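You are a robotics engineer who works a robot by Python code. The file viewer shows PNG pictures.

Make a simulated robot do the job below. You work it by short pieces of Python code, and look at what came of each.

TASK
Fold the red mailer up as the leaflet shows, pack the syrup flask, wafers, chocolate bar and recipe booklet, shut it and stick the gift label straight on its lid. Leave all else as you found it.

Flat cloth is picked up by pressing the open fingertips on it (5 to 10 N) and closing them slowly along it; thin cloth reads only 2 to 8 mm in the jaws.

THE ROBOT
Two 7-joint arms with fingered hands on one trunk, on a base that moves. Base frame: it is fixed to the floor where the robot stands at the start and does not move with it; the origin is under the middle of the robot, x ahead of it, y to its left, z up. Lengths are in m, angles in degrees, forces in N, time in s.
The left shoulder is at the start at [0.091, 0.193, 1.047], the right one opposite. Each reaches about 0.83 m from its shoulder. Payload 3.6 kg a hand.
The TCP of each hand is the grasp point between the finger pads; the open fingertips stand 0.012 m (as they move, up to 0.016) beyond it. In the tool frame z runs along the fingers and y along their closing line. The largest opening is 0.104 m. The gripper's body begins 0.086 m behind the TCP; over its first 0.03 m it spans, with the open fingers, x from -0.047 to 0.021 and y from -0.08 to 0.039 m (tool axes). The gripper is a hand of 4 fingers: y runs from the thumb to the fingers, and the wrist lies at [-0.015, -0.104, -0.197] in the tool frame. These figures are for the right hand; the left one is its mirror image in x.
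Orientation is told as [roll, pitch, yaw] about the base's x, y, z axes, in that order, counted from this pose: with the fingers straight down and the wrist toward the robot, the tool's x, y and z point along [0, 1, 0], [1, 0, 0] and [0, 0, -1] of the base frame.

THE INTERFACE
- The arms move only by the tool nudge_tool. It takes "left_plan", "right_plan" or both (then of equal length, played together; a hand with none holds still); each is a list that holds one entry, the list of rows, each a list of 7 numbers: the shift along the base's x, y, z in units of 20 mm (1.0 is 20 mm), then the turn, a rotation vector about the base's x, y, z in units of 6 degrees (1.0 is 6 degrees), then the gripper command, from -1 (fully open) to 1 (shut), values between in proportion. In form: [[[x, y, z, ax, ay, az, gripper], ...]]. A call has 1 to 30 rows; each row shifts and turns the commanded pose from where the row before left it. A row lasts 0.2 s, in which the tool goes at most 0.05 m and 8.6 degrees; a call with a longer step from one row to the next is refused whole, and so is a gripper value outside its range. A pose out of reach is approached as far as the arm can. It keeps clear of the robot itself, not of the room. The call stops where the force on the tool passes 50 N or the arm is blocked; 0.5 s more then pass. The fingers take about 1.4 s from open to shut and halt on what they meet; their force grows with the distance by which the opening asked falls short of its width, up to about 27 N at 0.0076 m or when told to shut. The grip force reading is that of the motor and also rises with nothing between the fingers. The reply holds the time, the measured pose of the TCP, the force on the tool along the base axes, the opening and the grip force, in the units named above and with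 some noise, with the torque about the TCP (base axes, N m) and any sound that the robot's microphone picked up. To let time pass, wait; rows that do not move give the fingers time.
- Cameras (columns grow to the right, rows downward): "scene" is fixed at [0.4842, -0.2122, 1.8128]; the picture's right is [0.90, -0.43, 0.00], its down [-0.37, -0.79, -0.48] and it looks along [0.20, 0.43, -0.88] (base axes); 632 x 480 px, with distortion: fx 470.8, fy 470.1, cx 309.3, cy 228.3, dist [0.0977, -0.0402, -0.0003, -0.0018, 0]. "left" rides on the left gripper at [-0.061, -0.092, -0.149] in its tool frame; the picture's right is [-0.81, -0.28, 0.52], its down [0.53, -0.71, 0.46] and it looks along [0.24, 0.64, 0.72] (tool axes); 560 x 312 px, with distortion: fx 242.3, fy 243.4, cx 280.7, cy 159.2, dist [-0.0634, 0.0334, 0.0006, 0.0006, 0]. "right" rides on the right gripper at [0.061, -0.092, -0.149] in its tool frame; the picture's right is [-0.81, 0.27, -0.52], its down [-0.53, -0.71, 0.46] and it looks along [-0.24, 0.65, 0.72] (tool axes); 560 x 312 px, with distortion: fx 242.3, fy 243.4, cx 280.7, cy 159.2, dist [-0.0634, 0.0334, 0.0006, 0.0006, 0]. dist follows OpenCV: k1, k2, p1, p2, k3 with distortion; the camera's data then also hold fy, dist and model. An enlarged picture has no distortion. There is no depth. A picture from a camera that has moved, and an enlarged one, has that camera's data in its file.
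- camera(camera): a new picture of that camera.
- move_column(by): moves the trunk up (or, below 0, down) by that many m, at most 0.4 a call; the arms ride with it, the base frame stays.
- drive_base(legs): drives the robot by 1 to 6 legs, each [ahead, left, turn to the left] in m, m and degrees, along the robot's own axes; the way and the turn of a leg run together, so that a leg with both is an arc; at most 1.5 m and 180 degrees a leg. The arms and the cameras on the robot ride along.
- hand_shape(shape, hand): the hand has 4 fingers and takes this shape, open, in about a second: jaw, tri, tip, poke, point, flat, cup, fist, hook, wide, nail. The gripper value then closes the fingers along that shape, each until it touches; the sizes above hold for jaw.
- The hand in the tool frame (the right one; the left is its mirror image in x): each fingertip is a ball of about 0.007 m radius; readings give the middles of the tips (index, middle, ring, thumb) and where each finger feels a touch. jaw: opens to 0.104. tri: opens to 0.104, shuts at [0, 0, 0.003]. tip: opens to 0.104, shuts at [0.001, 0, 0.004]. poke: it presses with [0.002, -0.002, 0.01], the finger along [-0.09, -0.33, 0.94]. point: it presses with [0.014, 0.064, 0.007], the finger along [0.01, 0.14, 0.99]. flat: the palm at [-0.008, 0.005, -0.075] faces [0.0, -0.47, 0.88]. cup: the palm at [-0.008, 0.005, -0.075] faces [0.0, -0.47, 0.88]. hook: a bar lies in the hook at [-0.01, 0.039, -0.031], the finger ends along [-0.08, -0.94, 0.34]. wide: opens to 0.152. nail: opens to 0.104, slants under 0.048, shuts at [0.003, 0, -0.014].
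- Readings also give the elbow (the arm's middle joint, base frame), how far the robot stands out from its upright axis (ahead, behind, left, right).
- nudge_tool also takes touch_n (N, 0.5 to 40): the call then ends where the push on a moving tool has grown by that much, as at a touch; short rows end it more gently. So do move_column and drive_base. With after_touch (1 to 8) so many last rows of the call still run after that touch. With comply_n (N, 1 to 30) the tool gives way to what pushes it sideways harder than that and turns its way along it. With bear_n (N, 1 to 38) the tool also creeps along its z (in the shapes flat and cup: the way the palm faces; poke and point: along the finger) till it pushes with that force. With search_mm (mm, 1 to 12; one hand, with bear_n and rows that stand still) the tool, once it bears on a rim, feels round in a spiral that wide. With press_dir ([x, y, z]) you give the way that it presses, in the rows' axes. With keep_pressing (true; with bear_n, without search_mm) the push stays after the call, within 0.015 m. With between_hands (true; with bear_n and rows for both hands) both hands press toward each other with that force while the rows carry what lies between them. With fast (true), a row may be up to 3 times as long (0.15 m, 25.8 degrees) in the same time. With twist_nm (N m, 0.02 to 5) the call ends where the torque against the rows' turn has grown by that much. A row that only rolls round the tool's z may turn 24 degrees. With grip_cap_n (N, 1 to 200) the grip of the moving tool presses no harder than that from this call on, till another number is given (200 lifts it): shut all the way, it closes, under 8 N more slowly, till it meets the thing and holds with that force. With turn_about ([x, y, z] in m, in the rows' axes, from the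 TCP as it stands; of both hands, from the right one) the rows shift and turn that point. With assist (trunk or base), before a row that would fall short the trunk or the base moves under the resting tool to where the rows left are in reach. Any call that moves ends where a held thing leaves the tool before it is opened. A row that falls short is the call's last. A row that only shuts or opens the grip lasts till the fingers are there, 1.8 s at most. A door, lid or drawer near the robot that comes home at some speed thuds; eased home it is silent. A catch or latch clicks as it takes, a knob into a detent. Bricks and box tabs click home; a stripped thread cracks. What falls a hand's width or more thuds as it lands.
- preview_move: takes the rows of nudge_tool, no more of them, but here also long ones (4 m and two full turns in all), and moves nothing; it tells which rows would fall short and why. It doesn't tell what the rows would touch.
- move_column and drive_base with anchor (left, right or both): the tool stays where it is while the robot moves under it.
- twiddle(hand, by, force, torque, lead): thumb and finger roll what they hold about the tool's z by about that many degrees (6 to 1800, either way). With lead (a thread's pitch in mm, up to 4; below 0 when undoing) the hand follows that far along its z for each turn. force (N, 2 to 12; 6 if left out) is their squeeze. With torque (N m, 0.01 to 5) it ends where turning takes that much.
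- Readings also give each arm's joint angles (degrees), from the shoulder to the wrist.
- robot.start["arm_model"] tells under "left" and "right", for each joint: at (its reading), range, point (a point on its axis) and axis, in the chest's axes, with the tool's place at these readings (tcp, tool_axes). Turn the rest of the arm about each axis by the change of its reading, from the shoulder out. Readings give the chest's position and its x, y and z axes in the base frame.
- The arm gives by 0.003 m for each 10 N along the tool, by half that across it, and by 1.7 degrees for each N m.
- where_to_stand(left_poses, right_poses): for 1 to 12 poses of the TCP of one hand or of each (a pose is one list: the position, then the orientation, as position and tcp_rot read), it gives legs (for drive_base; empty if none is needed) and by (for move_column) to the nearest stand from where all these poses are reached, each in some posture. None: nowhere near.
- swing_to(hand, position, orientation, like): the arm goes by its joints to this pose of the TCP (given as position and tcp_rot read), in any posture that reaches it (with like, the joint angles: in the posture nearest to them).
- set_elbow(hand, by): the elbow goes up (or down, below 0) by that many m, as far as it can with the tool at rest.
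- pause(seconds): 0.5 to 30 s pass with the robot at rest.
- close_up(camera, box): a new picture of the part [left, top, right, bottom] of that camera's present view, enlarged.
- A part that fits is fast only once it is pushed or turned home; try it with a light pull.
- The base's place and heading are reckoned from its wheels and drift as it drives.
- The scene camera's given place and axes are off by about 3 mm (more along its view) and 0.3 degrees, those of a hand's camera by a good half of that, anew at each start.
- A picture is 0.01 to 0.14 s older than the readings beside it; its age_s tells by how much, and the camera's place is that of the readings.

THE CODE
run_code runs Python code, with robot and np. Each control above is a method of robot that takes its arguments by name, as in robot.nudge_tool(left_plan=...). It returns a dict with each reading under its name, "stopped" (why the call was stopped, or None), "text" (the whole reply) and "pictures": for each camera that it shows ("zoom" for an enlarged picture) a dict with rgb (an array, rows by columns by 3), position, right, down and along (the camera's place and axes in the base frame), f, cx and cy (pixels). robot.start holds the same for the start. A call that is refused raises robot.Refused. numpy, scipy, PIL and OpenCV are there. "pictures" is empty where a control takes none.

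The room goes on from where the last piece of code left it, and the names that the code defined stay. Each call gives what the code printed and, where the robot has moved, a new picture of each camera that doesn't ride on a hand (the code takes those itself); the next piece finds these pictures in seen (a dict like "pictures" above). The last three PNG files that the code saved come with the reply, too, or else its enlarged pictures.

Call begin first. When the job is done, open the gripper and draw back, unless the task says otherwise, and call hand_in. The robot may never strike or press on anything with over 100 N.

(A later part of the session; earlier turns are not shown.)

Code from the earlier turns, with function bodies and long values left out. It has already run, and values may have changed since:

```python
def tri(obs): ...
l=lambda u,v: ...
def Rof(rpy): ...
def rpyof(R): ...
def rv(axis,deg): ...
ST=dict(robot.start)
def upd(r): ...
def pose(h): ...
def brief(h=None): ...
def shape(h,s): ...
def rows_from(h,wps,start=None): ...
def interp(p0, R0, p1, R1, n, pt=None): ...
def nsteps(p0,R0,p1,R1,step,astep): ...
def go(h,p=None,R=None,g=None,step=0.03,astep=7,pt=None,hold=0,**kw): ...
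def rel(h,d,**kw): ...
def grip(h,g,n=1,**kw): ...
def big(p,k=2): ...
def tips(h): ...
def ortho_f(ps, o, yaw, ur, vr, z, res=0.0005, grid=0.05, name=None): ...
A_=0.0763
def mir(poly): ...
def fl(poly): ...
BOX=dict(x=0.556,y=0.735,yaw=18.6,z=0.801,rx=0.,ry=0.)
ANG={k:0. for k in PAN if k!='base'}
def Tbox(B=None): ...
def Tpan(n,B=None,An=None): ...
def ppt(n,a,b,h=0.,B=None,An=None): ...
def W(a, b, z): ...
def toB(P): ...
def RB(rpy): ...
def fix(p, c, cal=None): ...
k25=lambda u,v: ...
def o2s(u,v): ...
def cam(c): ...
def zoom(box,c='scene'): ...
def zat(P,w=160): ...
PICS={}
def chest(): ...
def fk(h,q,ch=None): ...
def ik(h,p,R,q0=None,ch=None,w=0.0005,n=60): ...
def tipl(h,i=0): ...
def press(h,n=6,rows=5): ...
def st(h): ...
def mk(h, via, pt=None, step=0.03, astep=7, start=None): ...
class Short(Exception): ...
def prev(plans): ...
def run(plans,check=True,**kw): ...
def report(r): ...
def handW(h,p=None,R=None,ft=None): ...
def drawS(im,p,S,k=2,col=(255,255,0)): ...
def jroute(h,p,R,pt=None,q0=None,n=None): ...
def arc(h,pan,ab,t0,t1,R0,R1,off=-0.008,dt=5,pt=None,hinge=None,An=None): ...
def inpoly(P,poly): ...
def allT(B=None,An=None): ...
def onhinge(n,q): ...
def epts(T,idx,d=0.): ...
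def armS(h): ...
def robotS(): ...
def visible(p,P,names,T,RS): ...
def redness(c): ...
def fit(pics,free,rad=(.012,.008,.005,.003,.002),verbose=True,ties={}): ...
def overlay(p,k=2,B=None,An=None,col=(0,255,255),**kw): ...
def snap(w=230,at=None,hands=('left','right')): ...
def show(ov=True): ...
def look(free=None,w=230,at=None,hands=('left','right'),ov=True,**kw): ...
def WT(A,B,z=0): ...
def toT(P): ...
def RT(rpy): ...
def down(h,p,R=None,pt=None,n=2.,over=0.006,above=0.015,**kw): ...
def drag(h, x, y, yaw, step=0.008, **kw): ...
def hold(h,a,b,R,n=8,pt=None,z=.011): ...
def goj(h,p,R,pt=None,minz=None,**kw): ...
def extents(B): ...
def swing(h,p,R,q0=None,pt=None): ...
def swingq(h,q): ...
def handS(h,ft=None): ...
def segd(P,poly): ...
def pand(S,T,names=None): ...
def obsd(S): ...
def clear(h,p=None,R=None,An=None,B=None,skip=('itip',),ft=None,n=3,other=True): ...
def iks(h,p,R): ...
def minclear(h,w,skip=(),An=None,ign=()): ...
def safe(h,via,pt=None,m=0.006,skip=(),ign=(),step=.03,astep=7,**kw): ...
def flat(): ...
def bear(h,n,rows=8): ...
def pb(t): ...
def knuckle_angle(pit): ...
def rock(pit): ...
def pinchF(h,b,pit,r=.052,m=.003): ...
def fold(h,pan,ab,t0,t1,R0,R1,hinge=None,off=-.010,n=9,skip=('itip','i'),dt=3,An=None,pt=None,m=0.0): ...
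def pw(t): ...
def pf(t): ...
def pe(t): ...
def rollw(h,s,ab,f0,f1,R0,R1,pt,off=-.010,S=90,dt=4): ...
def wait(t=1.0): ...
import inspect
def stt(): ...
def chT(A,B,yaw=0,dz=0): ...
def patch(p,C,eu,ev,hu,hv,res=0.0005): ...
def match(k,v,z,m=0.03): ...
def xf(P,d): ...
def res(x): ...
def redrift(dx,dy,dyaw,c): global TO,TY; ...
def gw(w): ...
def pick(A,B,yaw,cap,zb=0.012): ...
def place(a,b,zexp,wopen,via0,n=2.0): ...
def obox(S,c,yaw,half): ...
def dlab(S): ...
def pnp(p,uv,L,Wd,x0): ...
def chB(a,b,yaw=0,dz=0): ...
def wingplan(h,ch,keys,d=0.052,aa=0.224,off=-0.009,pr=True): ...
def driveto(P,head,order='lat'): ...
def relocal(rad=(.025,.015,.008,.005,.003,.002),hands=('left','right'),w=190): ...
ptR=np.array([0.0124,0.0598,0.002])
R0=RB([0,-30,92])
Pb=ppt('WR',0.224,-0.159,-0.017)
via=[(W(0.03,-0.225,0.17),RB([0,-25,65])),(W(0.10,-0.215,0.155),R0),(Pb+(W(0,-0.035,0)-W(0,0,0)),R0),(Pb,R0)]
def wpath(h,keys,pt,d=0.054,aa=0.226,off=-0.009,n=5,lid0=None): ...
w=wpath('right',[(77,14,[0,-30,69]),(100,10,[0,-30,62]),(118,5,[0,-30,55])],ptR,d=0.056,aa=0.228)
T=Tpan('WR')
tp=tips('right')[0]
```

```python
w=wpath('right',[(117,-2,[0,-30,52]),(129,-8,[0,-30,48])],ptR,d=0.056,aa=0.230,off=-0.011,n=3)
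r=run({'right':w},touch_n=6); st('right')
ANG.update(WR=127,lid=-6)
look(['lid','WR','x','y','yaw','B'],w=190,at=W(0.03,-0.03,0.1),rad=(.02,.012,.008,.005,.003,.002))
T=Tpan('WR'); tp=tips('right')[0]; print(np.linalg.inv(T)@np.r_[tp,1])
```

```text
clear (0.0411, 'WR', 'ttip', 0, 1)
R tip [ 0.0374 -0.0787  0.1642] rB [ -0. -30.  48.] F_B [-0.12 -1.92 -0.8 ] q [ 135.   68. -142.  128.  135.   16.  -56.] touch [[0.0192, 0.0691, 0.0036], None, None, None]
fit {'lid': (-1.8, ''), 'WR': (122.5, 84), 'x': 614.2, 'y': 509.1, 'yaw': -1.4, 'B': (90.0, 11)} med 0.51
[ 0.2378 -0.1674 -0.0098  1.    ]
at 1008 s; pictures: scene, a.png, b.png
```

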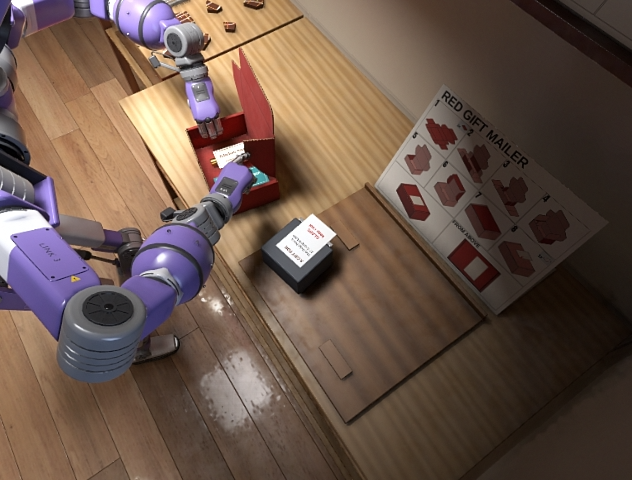

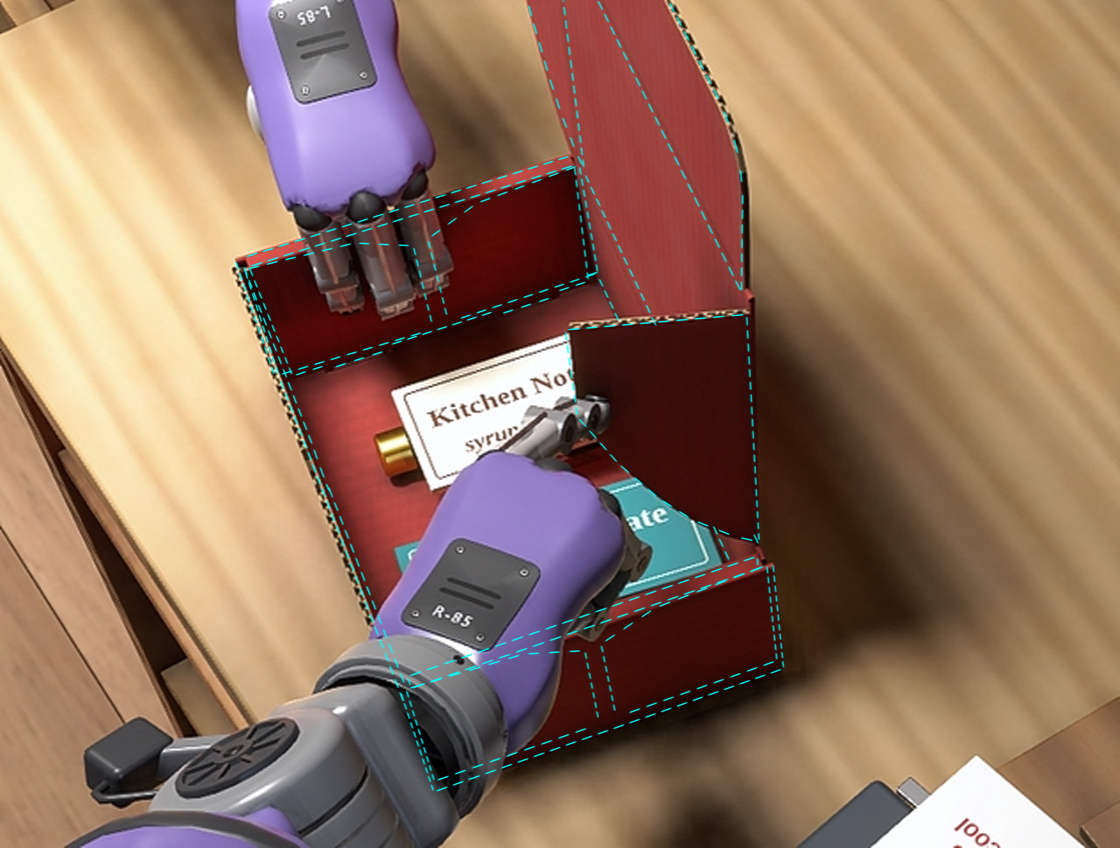

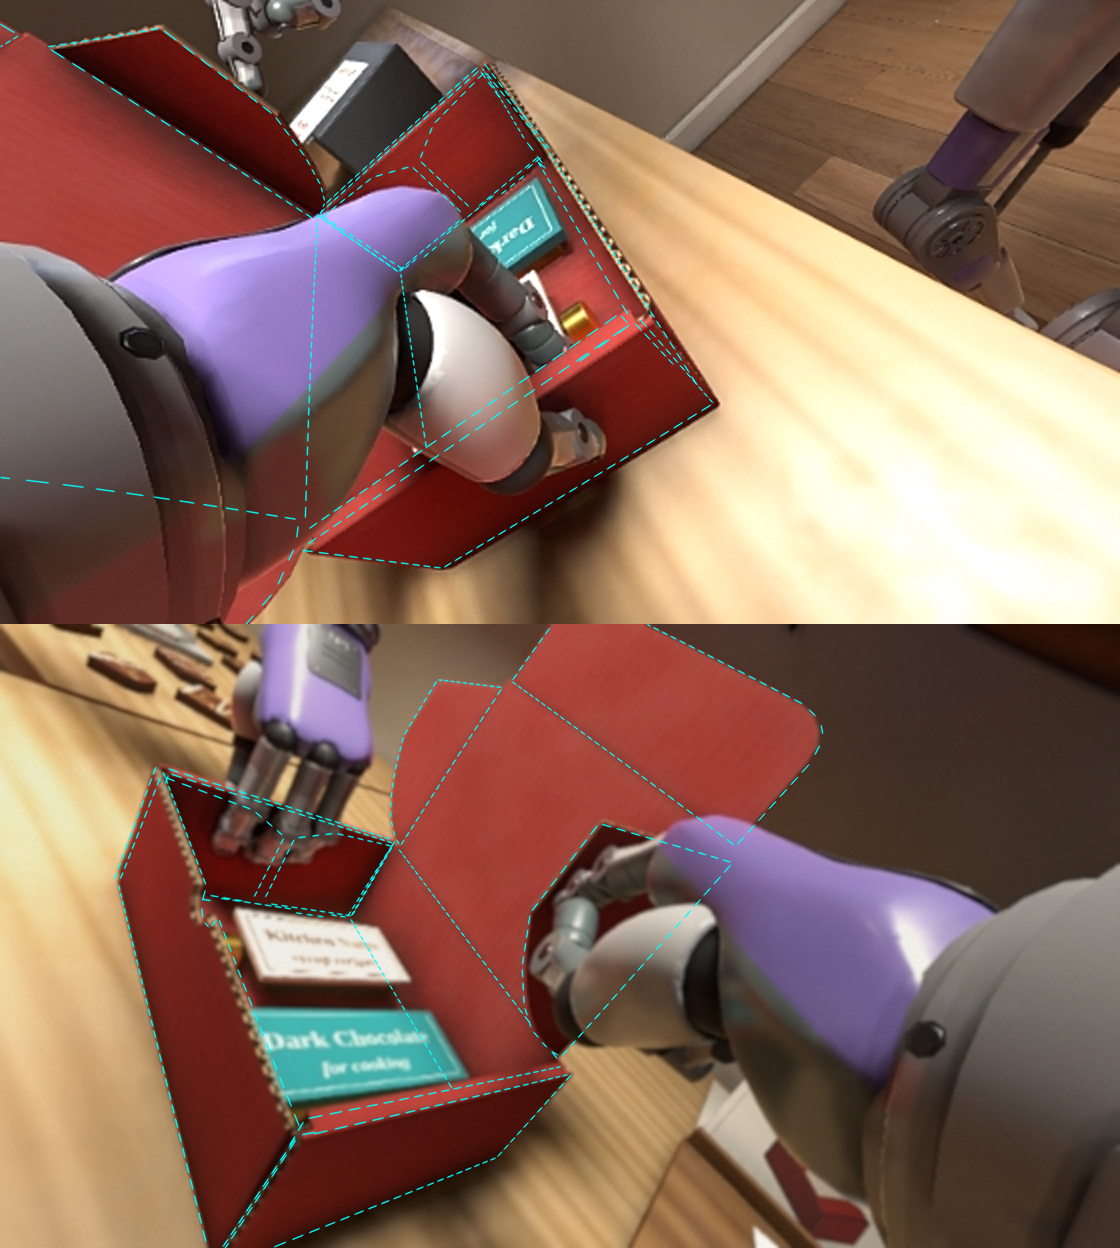

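```python
w=wpath('right',[(124,-2.5,[0,-30,44]),(132,-5,[0,-30,43])],ptR,d=0.058,aa=0.236,off=-0.010,n=2)
r=run({'right':w},touch_n=6); st('right')
ANG.update(WR=130,lid=-4)
look(['lid','WR','x','y','yaw','B'],w=190,at=W(0.03,-0.03,0.1),rad=(.012,.008,.005,.003,.002))
T=Tpan('WR'); tp=tips('right')[0]; print(np.linalg.inv(T)@np.r_[tp,1])
```

```text
clear (0.04, 'WR', 'ttip', 0, 1)
R tip [ 0.0339 -0.0739  0.1661] rB [  0. -30.  43.] F_B [-0.77 -1.32 -0.8 ] q [ 134.   65. -141.  128.  141.   19.  -60.] touch [[0.0196, 0.067, 0.0061], None, None, None]
fit {'lid': (-2.0, ''), 'WR': (129.7, 81), 'x': 616.3, 'y': 509.8, 'yaw': 0.5, 'B': (89.2, 13)} med 0.5
[ 0.239  -0.1672 -0.0094  1.    ]
at 1009 s; pictures: scene, a.png, b.png
```

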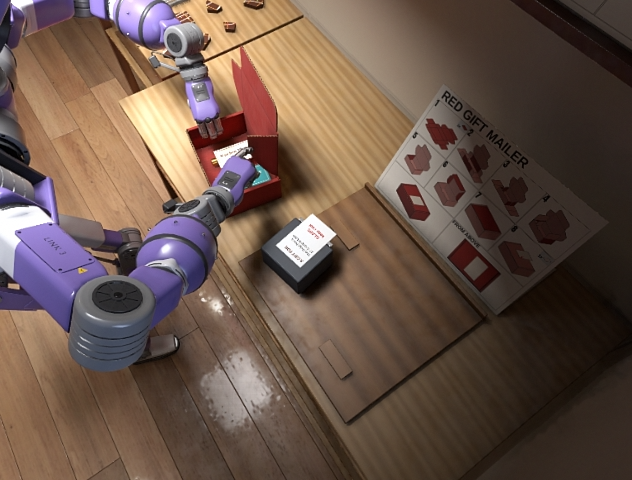

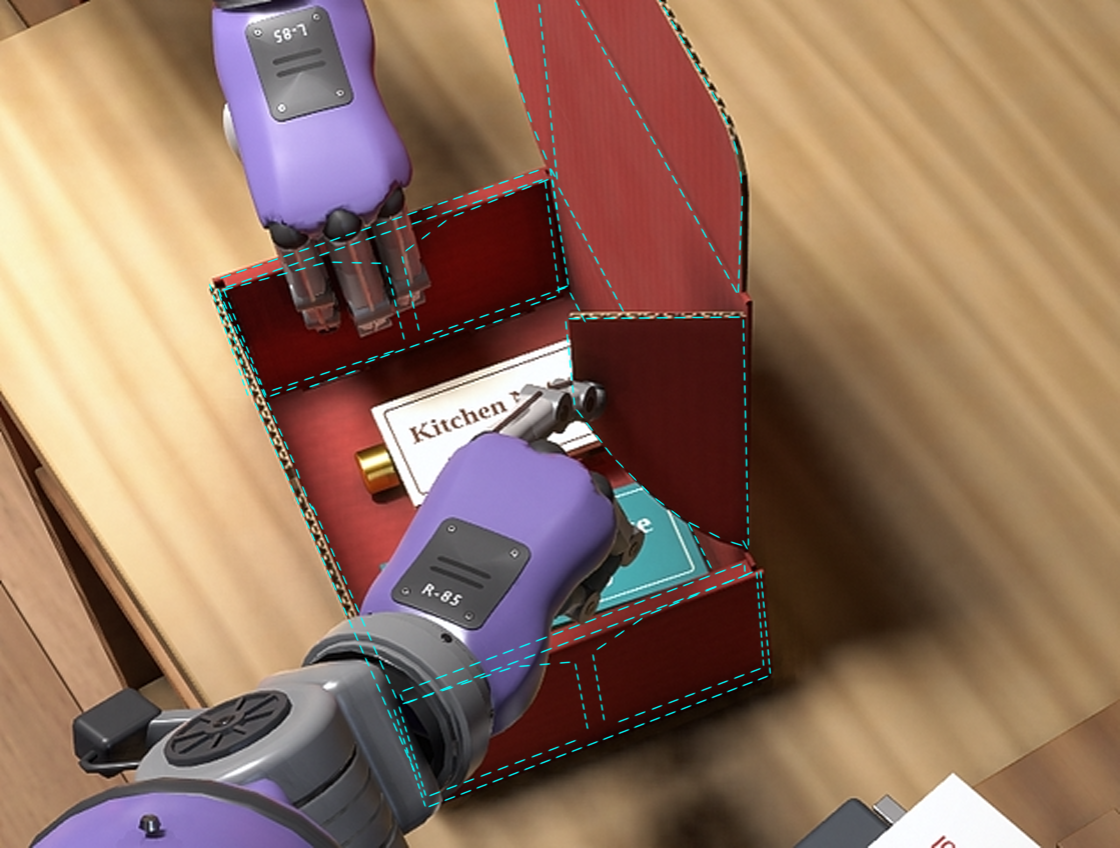

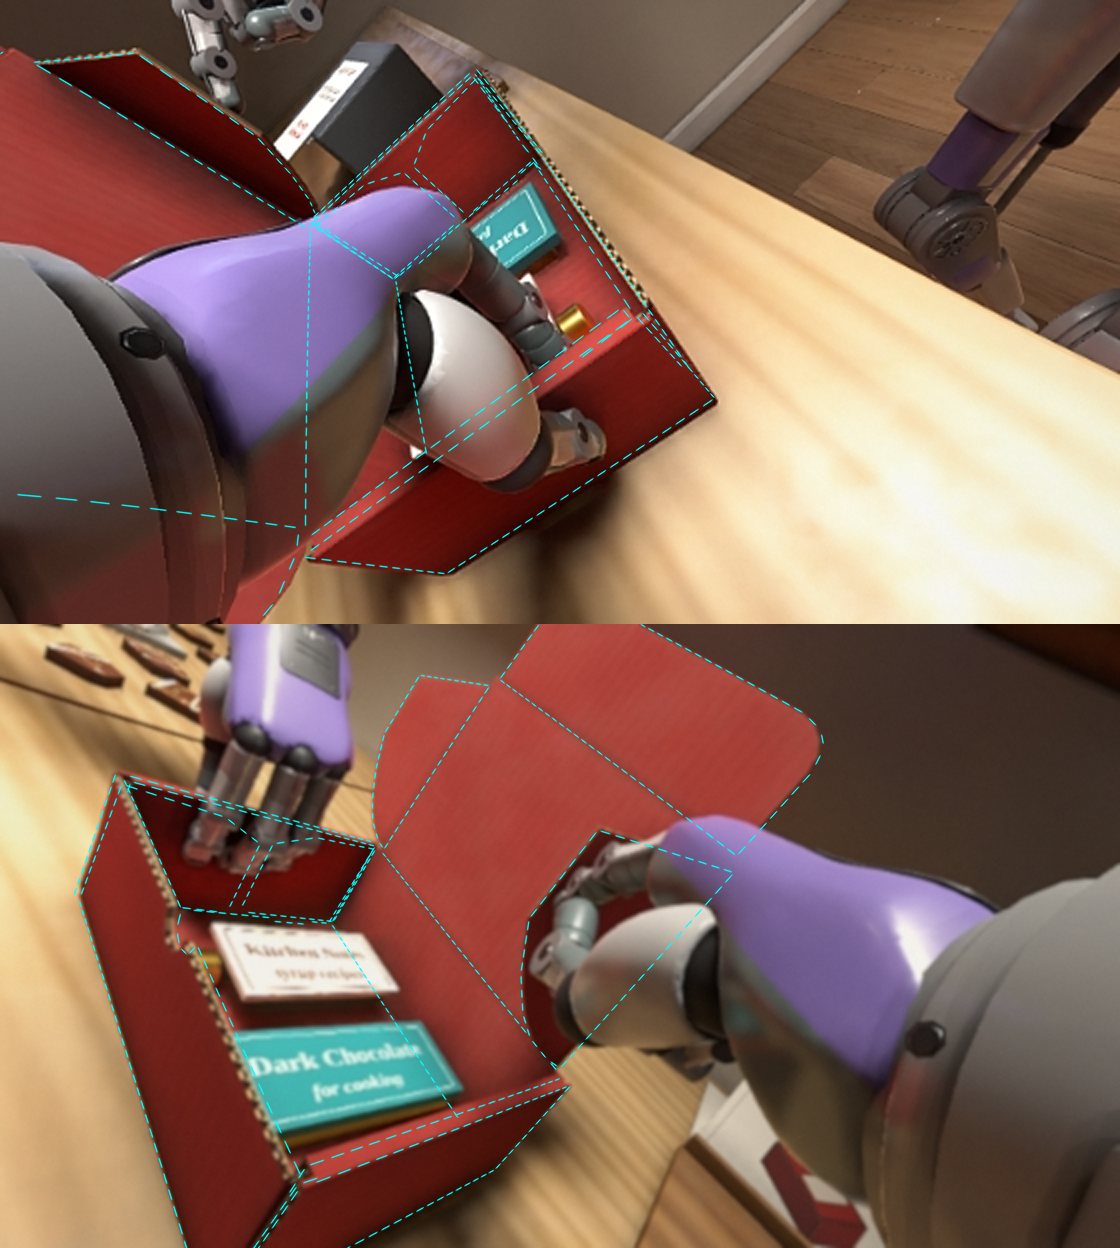

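```python
w=wpath('right',[(128,-2,[0,-30,45]),(100,0,[0,-25,55]),(72,0,[0,-15,65])],ptR,d=0.058,aa=0.236,off=-0.010,n=5)
r=run({'right':w}); st('right')
ANG.update(WR=94,lid=0,F=87.5)
look(['lid','WR','x','y','yaw','B','F'],w=190,at=W(0.03,-0.03,0.1),rad=(.02,.012,.008,.005,.003,.002))
```

```text
clear (0.0287, 'WR', 'ttip', 0, 1)
R tip [ 0.027  -0.1298  0.1648] rB [  0. -15.  65.] F_B [-0.5  0.4 -0.9] q [ 119.   69. -107.  105.  133.  -38.  -61.] touch None
fit {'lid': (-2.6, ''), 'WR': (89.5, 69), 'x': 617.9, 'y': 510.5, 'yaw': 0.1, 'B': (92.0, 20), 'F': (88.8, 163)} med 0.58
at 1012 s; pictures: scene, a.png, b.png
```

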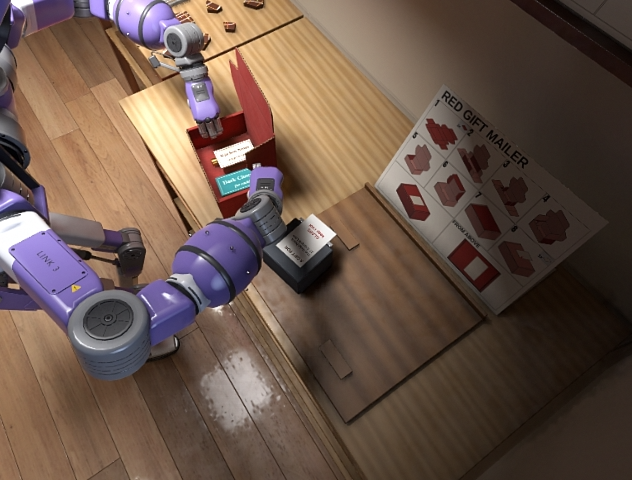

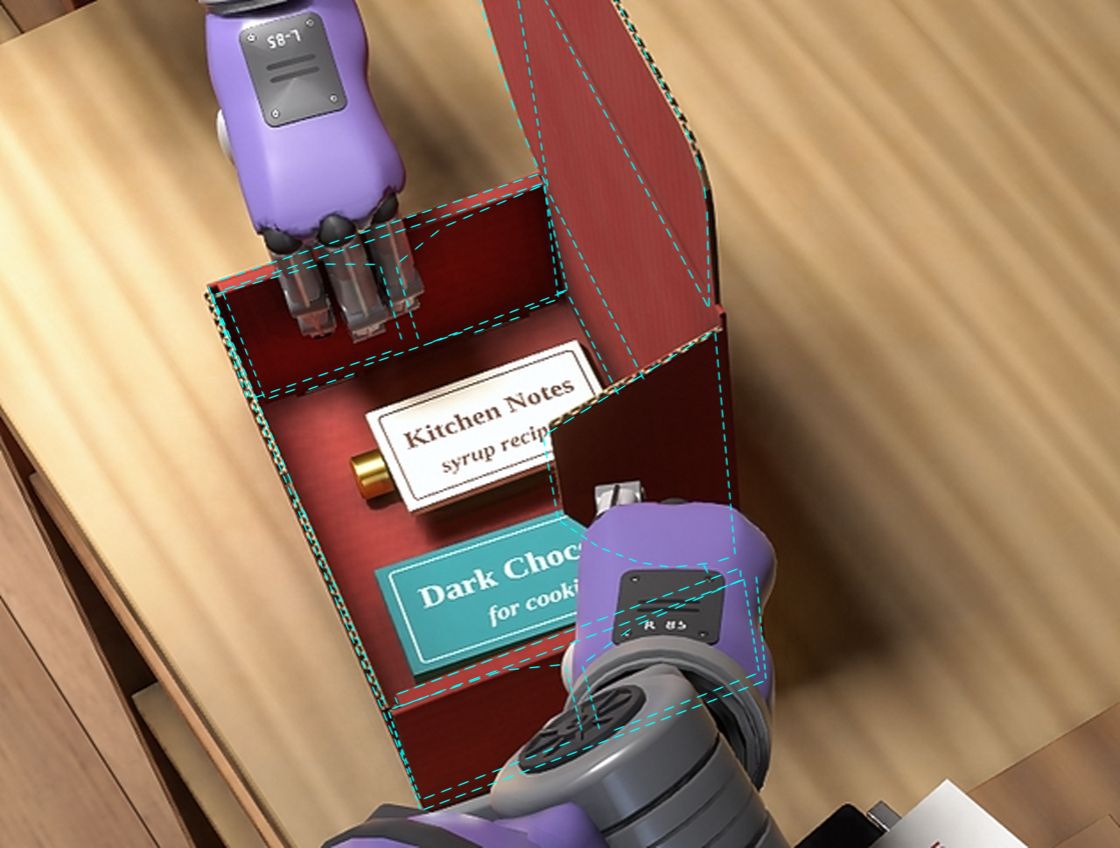

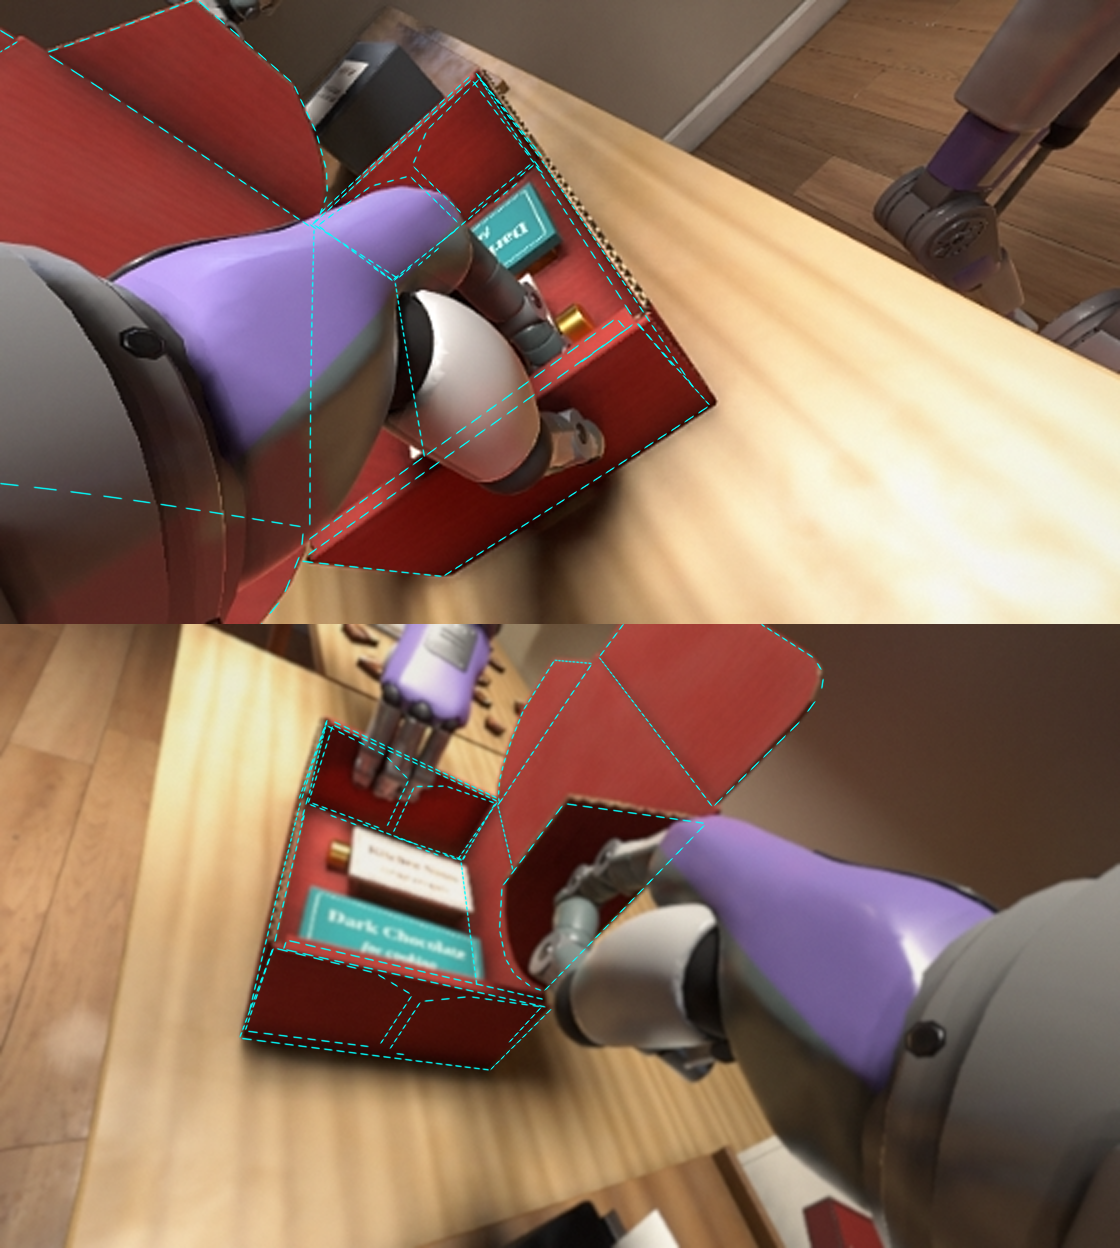

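```python
w=wpath('right',[(84,-2,[0,-15,62]),(110,-3,[0,-20,52]),(135,-5,[0,-25,42])],ptR,d=0.057,aa=0.234,off=-0.010,n=5)
r=run({'right':w},touch_n=6); st('right')
ANG.update(WR=132,lid=-4)
look(['lid','WR','x','y','yaw','B'],w=190,at=W(0.03,-0.03,0.1),rad=(.012,.008,.005,.003,.002))
T=Tpan('WR'); tp=tips('right')[0]; print(np.linalg.inv(T)@np.r_[tp,1])
```

```text
clear (0.0305, 'WR', 'ttip', 0, 1)
R tip [ 0.0302 -0.0733  0.164 ] rB [ -0. -25.  42.] F_B [-0.9 -2.   0. ] q [ 99.  72. -96. 129.  32. -20.  44.] touch [[0.0149, 0.0682, 0.0049], None, None, None]
fit {'lid': (-2.4, ''), 'WR': (133.0, 84), 'x': 618.1, 'y': 510.1, 'yaw': 0.5, 'B': (90.2, 12)} med 0.53
[ 0.2374 -0.1666 -0.0092  1.    ]
at 1016 s; pictures: scene, a.png, b.png
```

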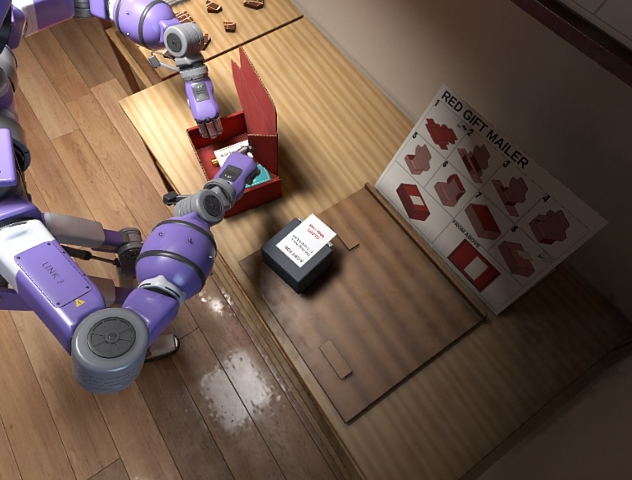

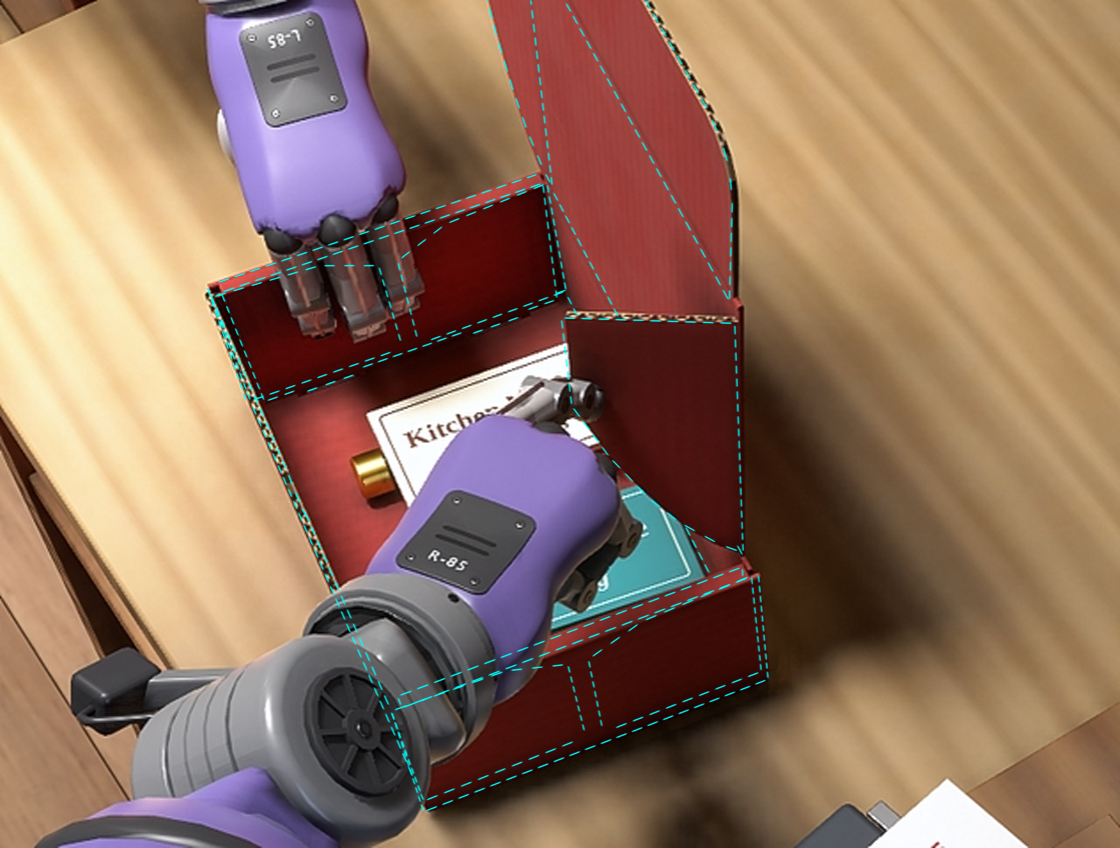

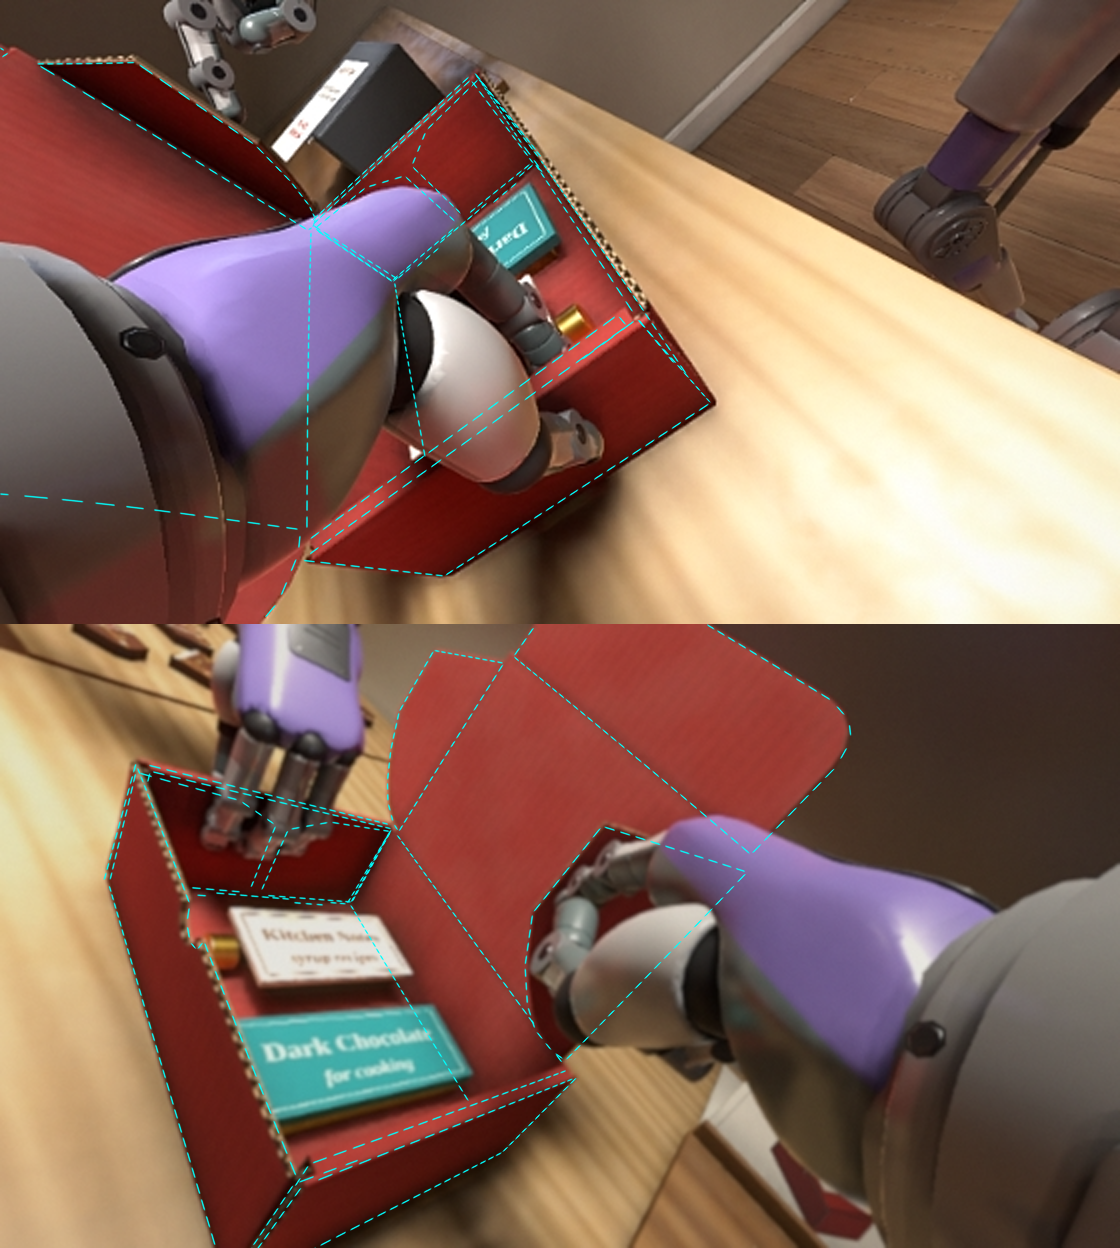

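```python
w=wpath('right',[(132,-2,[0,-25,43]),(100,0,[0,-20,50]),(75,0,[0,-15,55])],ptR,d=0.058,aa=0.236,off=-0.010,n=5)
r=run({'right':w}); ANG.update(WR=93,lid=-1)
safe('right',[(W(-0.04,-0.19,0.19),RB([0,-15,40]))],pt=ptR,m=0.008)
grip('left',0.45,1,grip_cap_n=200)
p,R=pose('left'); go('left',p+[0,0,0.075],R,step=0.015)
safe('left',[(W(-0.04,0.22,0.17),RB([0,-15,-45]))],m=0.01)
shape('right','jaw'); grip('right',0.35,1); grip('left',-1,1); shape('left','point'); print(ST['left_fingertips'])
look(['lid','WR','WL','x','y','yaw','B','F'],w=190,at=W(0.03,0,0.1),rad=(.012,.008,.005,.003,.002))
```

```text
clear (0.0268, 'WR', 'ttip', 0, 1)
[[-0.0133, 0.0658, -0.0012], [0.0101, -0.0081, -0.055], [0.0263, -0.0109, -0.0562], [-0.0186, 0.034, -0.0269]]
fit {'lid': (0.7, ''), 'WR': (96.3, 130), 'WL': (1.2, 32), 'x': 617.4, 'y': 509.0, 'yaw': 0.5, 'B': (89.5, 21), 'F': (89.7, 147)} med 0.53
at 1036 s; pictures: scene, a.png, b.png
```

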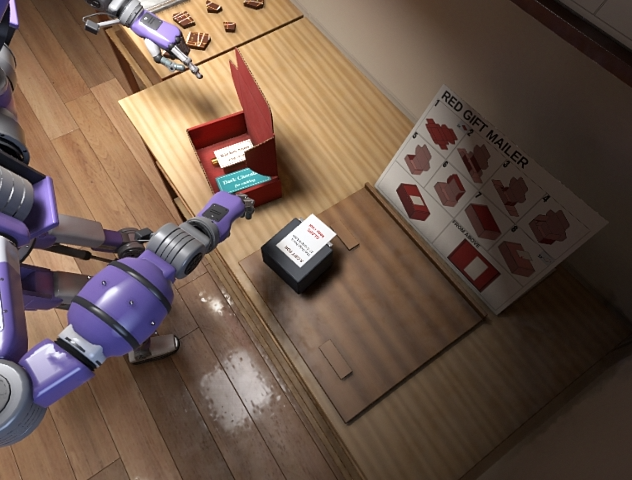

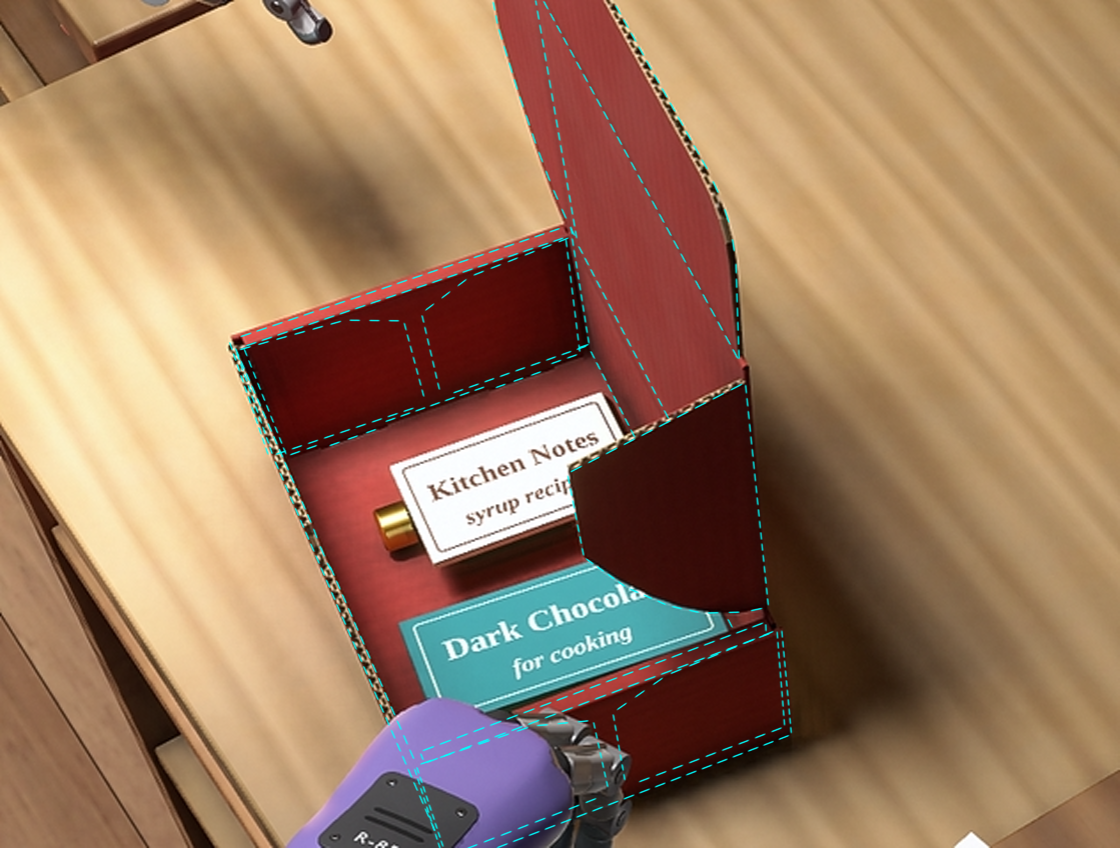

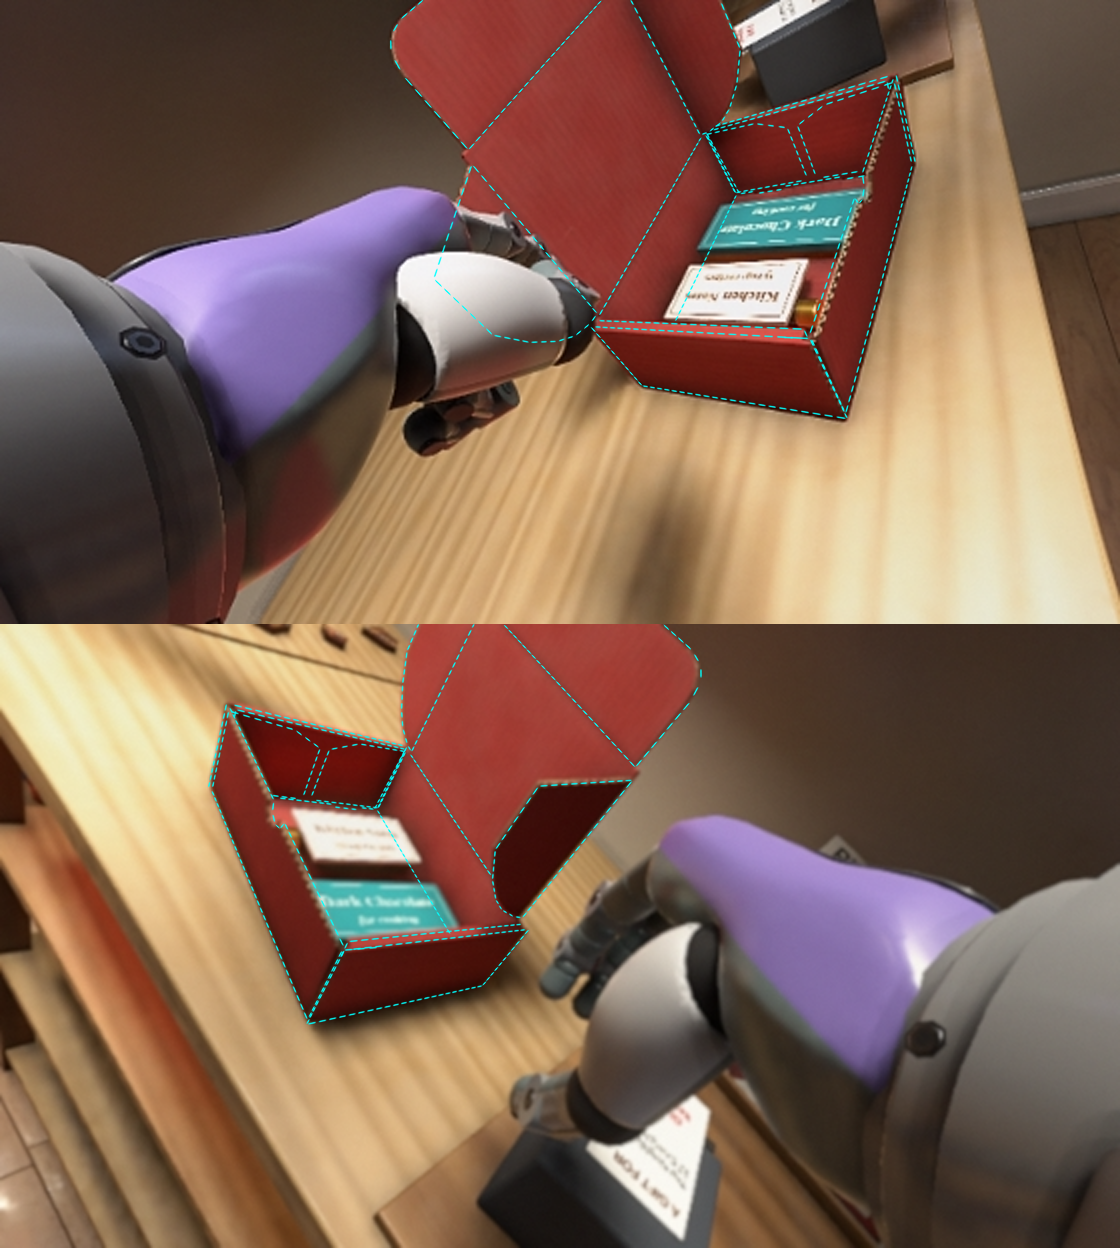

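```python
ANG.update(F=88.5)
Rg=RB([0,-8,0]); pg=ppt('F',-A_-0.052,-0.04)
safe('right',[(W(-0.10,-0.12,0.16),RB([0,-12,20])),(pg-Rg[:,2]*0.06,Rg)],m=0.008)
safe('right',[(pg,Rg)],step=0.008,touch_n=3,m=0.002)
grip('right',0.7,1); r=grip('right',1.0,2,grip_cap_n=24); brief('right'); print(r.get('right_touch'))
go('right',pose('right')[0]-[0,0,0.002],Rg); wait(0.5); st('right')
ptL=np.array([-0.0133,0.064,0.0])
R0=RB([0,-30,-95])
Pb=ppt('WL',0.226,0.161,-0.017)
via=[(W(0.03,0.23,0.17),RB([0,-25,-65])),(W(0.10,0.22,0.155),R0),(Pb+(W(0,0.035,0)-W(0,0,0)),R0),(Pb,R0)]
safe('left',via,pt=ptL,m=0.004); st('left')
```

```text
Traceback (most recent call last):
  File "code155", line 4, in <module>
    safe('right',[(W(-0.10,-0.12,0.16),RB([0,-12,20])),(pg-Rg[:,2]*0.06,Rg)],m=0.008)
    ~~~~^^^^^^^^^^^^^^^^^^^^^^^^^^^^^^^^^^^^^^^^^^^^^^^^^^^^^^^^^^^^^^^^^^^^^^^^^^^^^
  File "code38", line 13, in safe
    return run({h:mk(h,via,pt,step,astep)},**kw)
  File "code17", line 11, in run
    if bad: raise Short('preview: '+' | '.join(bad))
            ^^^^^^^^^^^^^^^^^^^^^^^^^^^^^^^^^^^^^^^^
Short: preview: right hand would fall short: row 3, 4, 5, 6, 7, 8, 9 (row 3: joint 4 at its end (1 is at the shoulder); short by 0.026 m and 4.0 degrees; the last pose is in reach with the trunk moved by 0.05 m; with assist the robot looks for a place from which the rows are in reach)
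at 1036 s; pictures: scene
```

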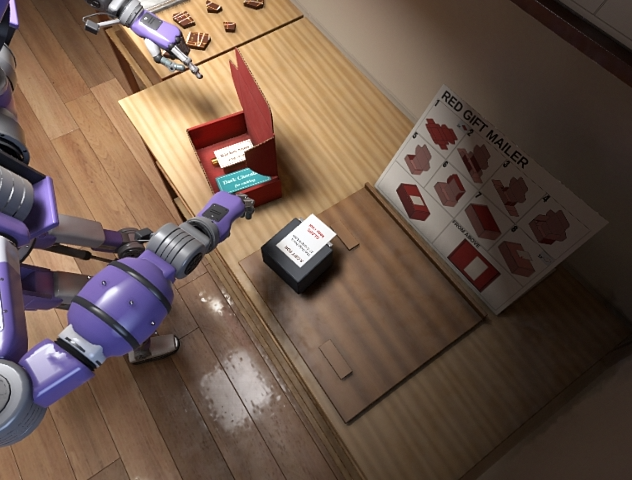

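```python
for pit,bb in [(0,-0.04),(0,-0.02),(5,-0.03)]:
    Rg=RB([0,pit,0]); pg=ppt('F',-A_-0.054,bb)
    via=[(W(-0.06,-0.17,0.115),RB([0,-3,35])),(W(-0.075,-0.08,0.104),RB([0,0,15])),(pg+[0,0,0.045],Rg),(pg,Rg)]
    w=mk('right',via); print(pit,bb,prev({'right':w}),minclear('right',mk('right',via[:3],None,.008,3)),ik('right',pg+[0,0,0.045],Rg)[0].round())
```

```text
0 -0.04 [] (0.0156, 'IR', 'mtip', 19, 30) [ 109.   35. -105.  139.   35.  -91.  104.]
0 -0.02 [] (0.0156, 'IR', 'mtip', 19, 32) [ 110.   30. -106.  137.   37.  -92.  107.]
5 -0.03 [] (0.0156, 'IR', 'mtip', 19, 31) [ 111.   33. -104.  135.   43.  -88.  103.]
at 1036 s; pictures: scene
```

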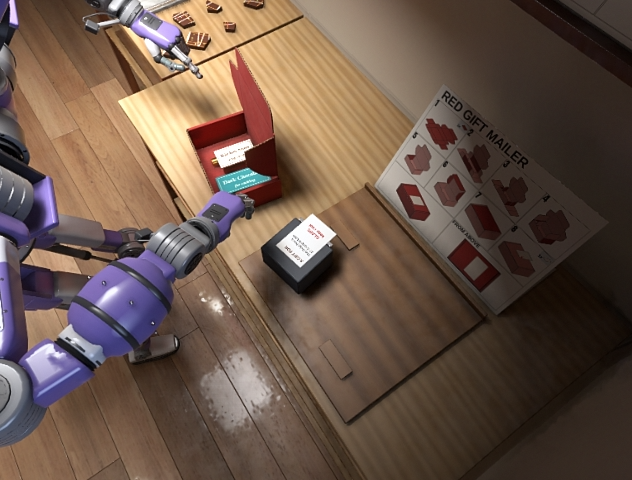

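```python
Rg=RB([0,0,0]); pg=ppt('F',-A_-0.054,-0.035)
via=[(W(-0.06,-0.17,0.115),RB([0,-3,35])),(W(-0.075,-0.08,0.104),RB([0,0,15])),(pg+[0,0,0.045],Rg)]
safe('right',via,m=0.008)
safe('right',[(pg,Rg)],step=0.008,touch_n=3,m=0.002)
grip('right',0.7,1); r=grip('right',1.0,2,grip_cap_n=24); brief('right'); print(r.get('right_touch'))
go('right',pose('right')[0]-[0,0,0.002],Rg); wait(0.5); st('right')
ptL=np.array([-0.0133,0.064,0.0])
R0=RB([0,-30,-95])
Pb=ppt('WL',0.226,0.161,-0.017)
via=[(W(0.03,0.23,0.17),RB([0,-25,-65])),(W(0.10,0.22,0.155),R0),(Pb+(W(0,0.035,0)-W(0,0,0)),R0),(Pb,R0)]
safe('left',via,pt=ptL,m=0.004); st('left'); print(ST['left_fingertips'])
```

```text
R p [0.5397, 0.4719, 0.8534] r [-0.1, 0.1, 0.6] F [-0.6, 0.1, -0.8] T [0.0, -0.01, 0.06] w 0.0004 gf 24.5 q [105.1, 32.3, -111.7, 134.2, 27.4, -87.2, 106.9]
[[0.0079, 0.001, 0.0037], [-0.0092, 0.0005, 0.0034], [-0.0288, 0.0017, -0.0005], [0.0007, -0.0023, 0.0016]]
R tip [-0.0716 -0.0301  0.0491] rB [-0.  0.  0.] F_B [-1.22 -1.99  3.2 ] q [ 105.   32. -112.  134.   27.  -87.  107.] touch [[0.007, 0.002, 0.0044], [-0.0104, 0.001, 0.0031], [-0.0278, 0.001, 0.0], [0.0006, -0.002, 0.0017]]
L tip [0.0931 0.1637 0.1506] rB [  0. -30. -95.] F_B [-0.3 -0.4  0. ] q [ 90.  44. -68.  48. 142. -86. -99.] touch None
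[[-0.0139, 0.0628, -0.0006], [0.0105, -0.0075, -0.0566], [0.0241, -0.0101, -0.0632], [-0.0168, 0.0309, -0.0271]]
at 1048 s; pictures: scene
```

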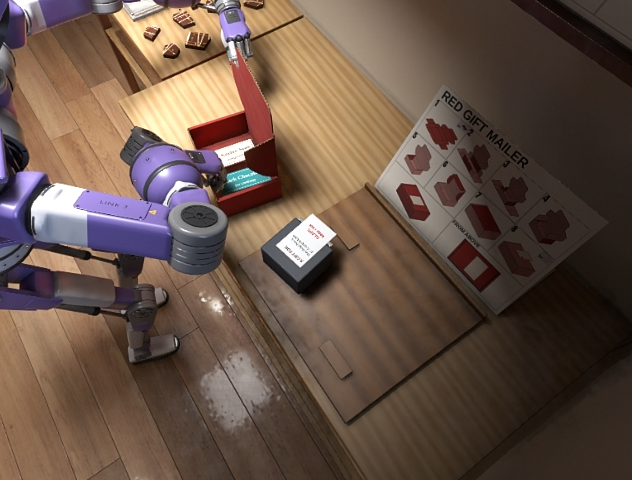

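```python
go('right',pose('right')[0]-[0,0,0.002],Rg); st('right')
w=wpath('left',[(1,1,[0,-30,-95]),(25,12,[0,-30,-84]),(50,15,[0,-28,-74]),(75,13,[0,-25,-66])],ptL,d=0.056,aa=0.228)
r=run({'left':w},touch_n=6); st('left'); st('right')
ANG.update(WL=72,lid=14)
look(['lid','WL','x','y','yaw'],w=190,at=W(0.03,0.03,0.1),rad=(.02,.012,.008,.005,.003,.002))
T=Tpan('WL'); tp=tips('left')[0]; print(np.linalg.inv(T)@np.r_[tp,1])
```

```text
R tip [-0.073  -0.0291  0.0493] rB [-0. -0. -0.] F_B [ 0.09 -1.6   6.7 ] q [ 105.   32. -112.  134.   27.  -88.  107.] touch [[0.0066, 0.0009, 0.0035], [-0.0104, 0.0015, 0.0026], [-0.0262, 0.0003, 0.0002], [0.0002, -0.0024, 0.0016]]
clear (0.022, 'WL', 'ttip', 0, 1)
L tip [0.0095 0.1289 0.1407] rB [  0. -25. -66.] F_B [0.52 1.9  0.  ] q [ 73.  79. -69. 115. 132. -26. -69.] touch [[-0.0197, 0.0671, 0.0044], None, None, None]
R tip [-0.0734 -0.0288  0.0491] rB [ 0. -0. -0.] F_B [ 0.89 -1.71  8.  ] q [ 105.   32. -112.  134.   27.  -88.  107.] touch [[0.0056, 0.0015, 0.004], [-0.01, 0.0012, 0.003], [-0.0281, 0.0007, 0.0005], [0.0006, -0.0023, 0.0022]]
fit {'lid': (10.0, ''), 'WL': (81.7, 69), 'x': 617.3, 'y': 510.9, 'yaw': -0.0} med 0.6
[ 0.2264  0.1667 -0.0117  1.    ]
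at 1054 s; pictures: scene, a.png, b.png
```

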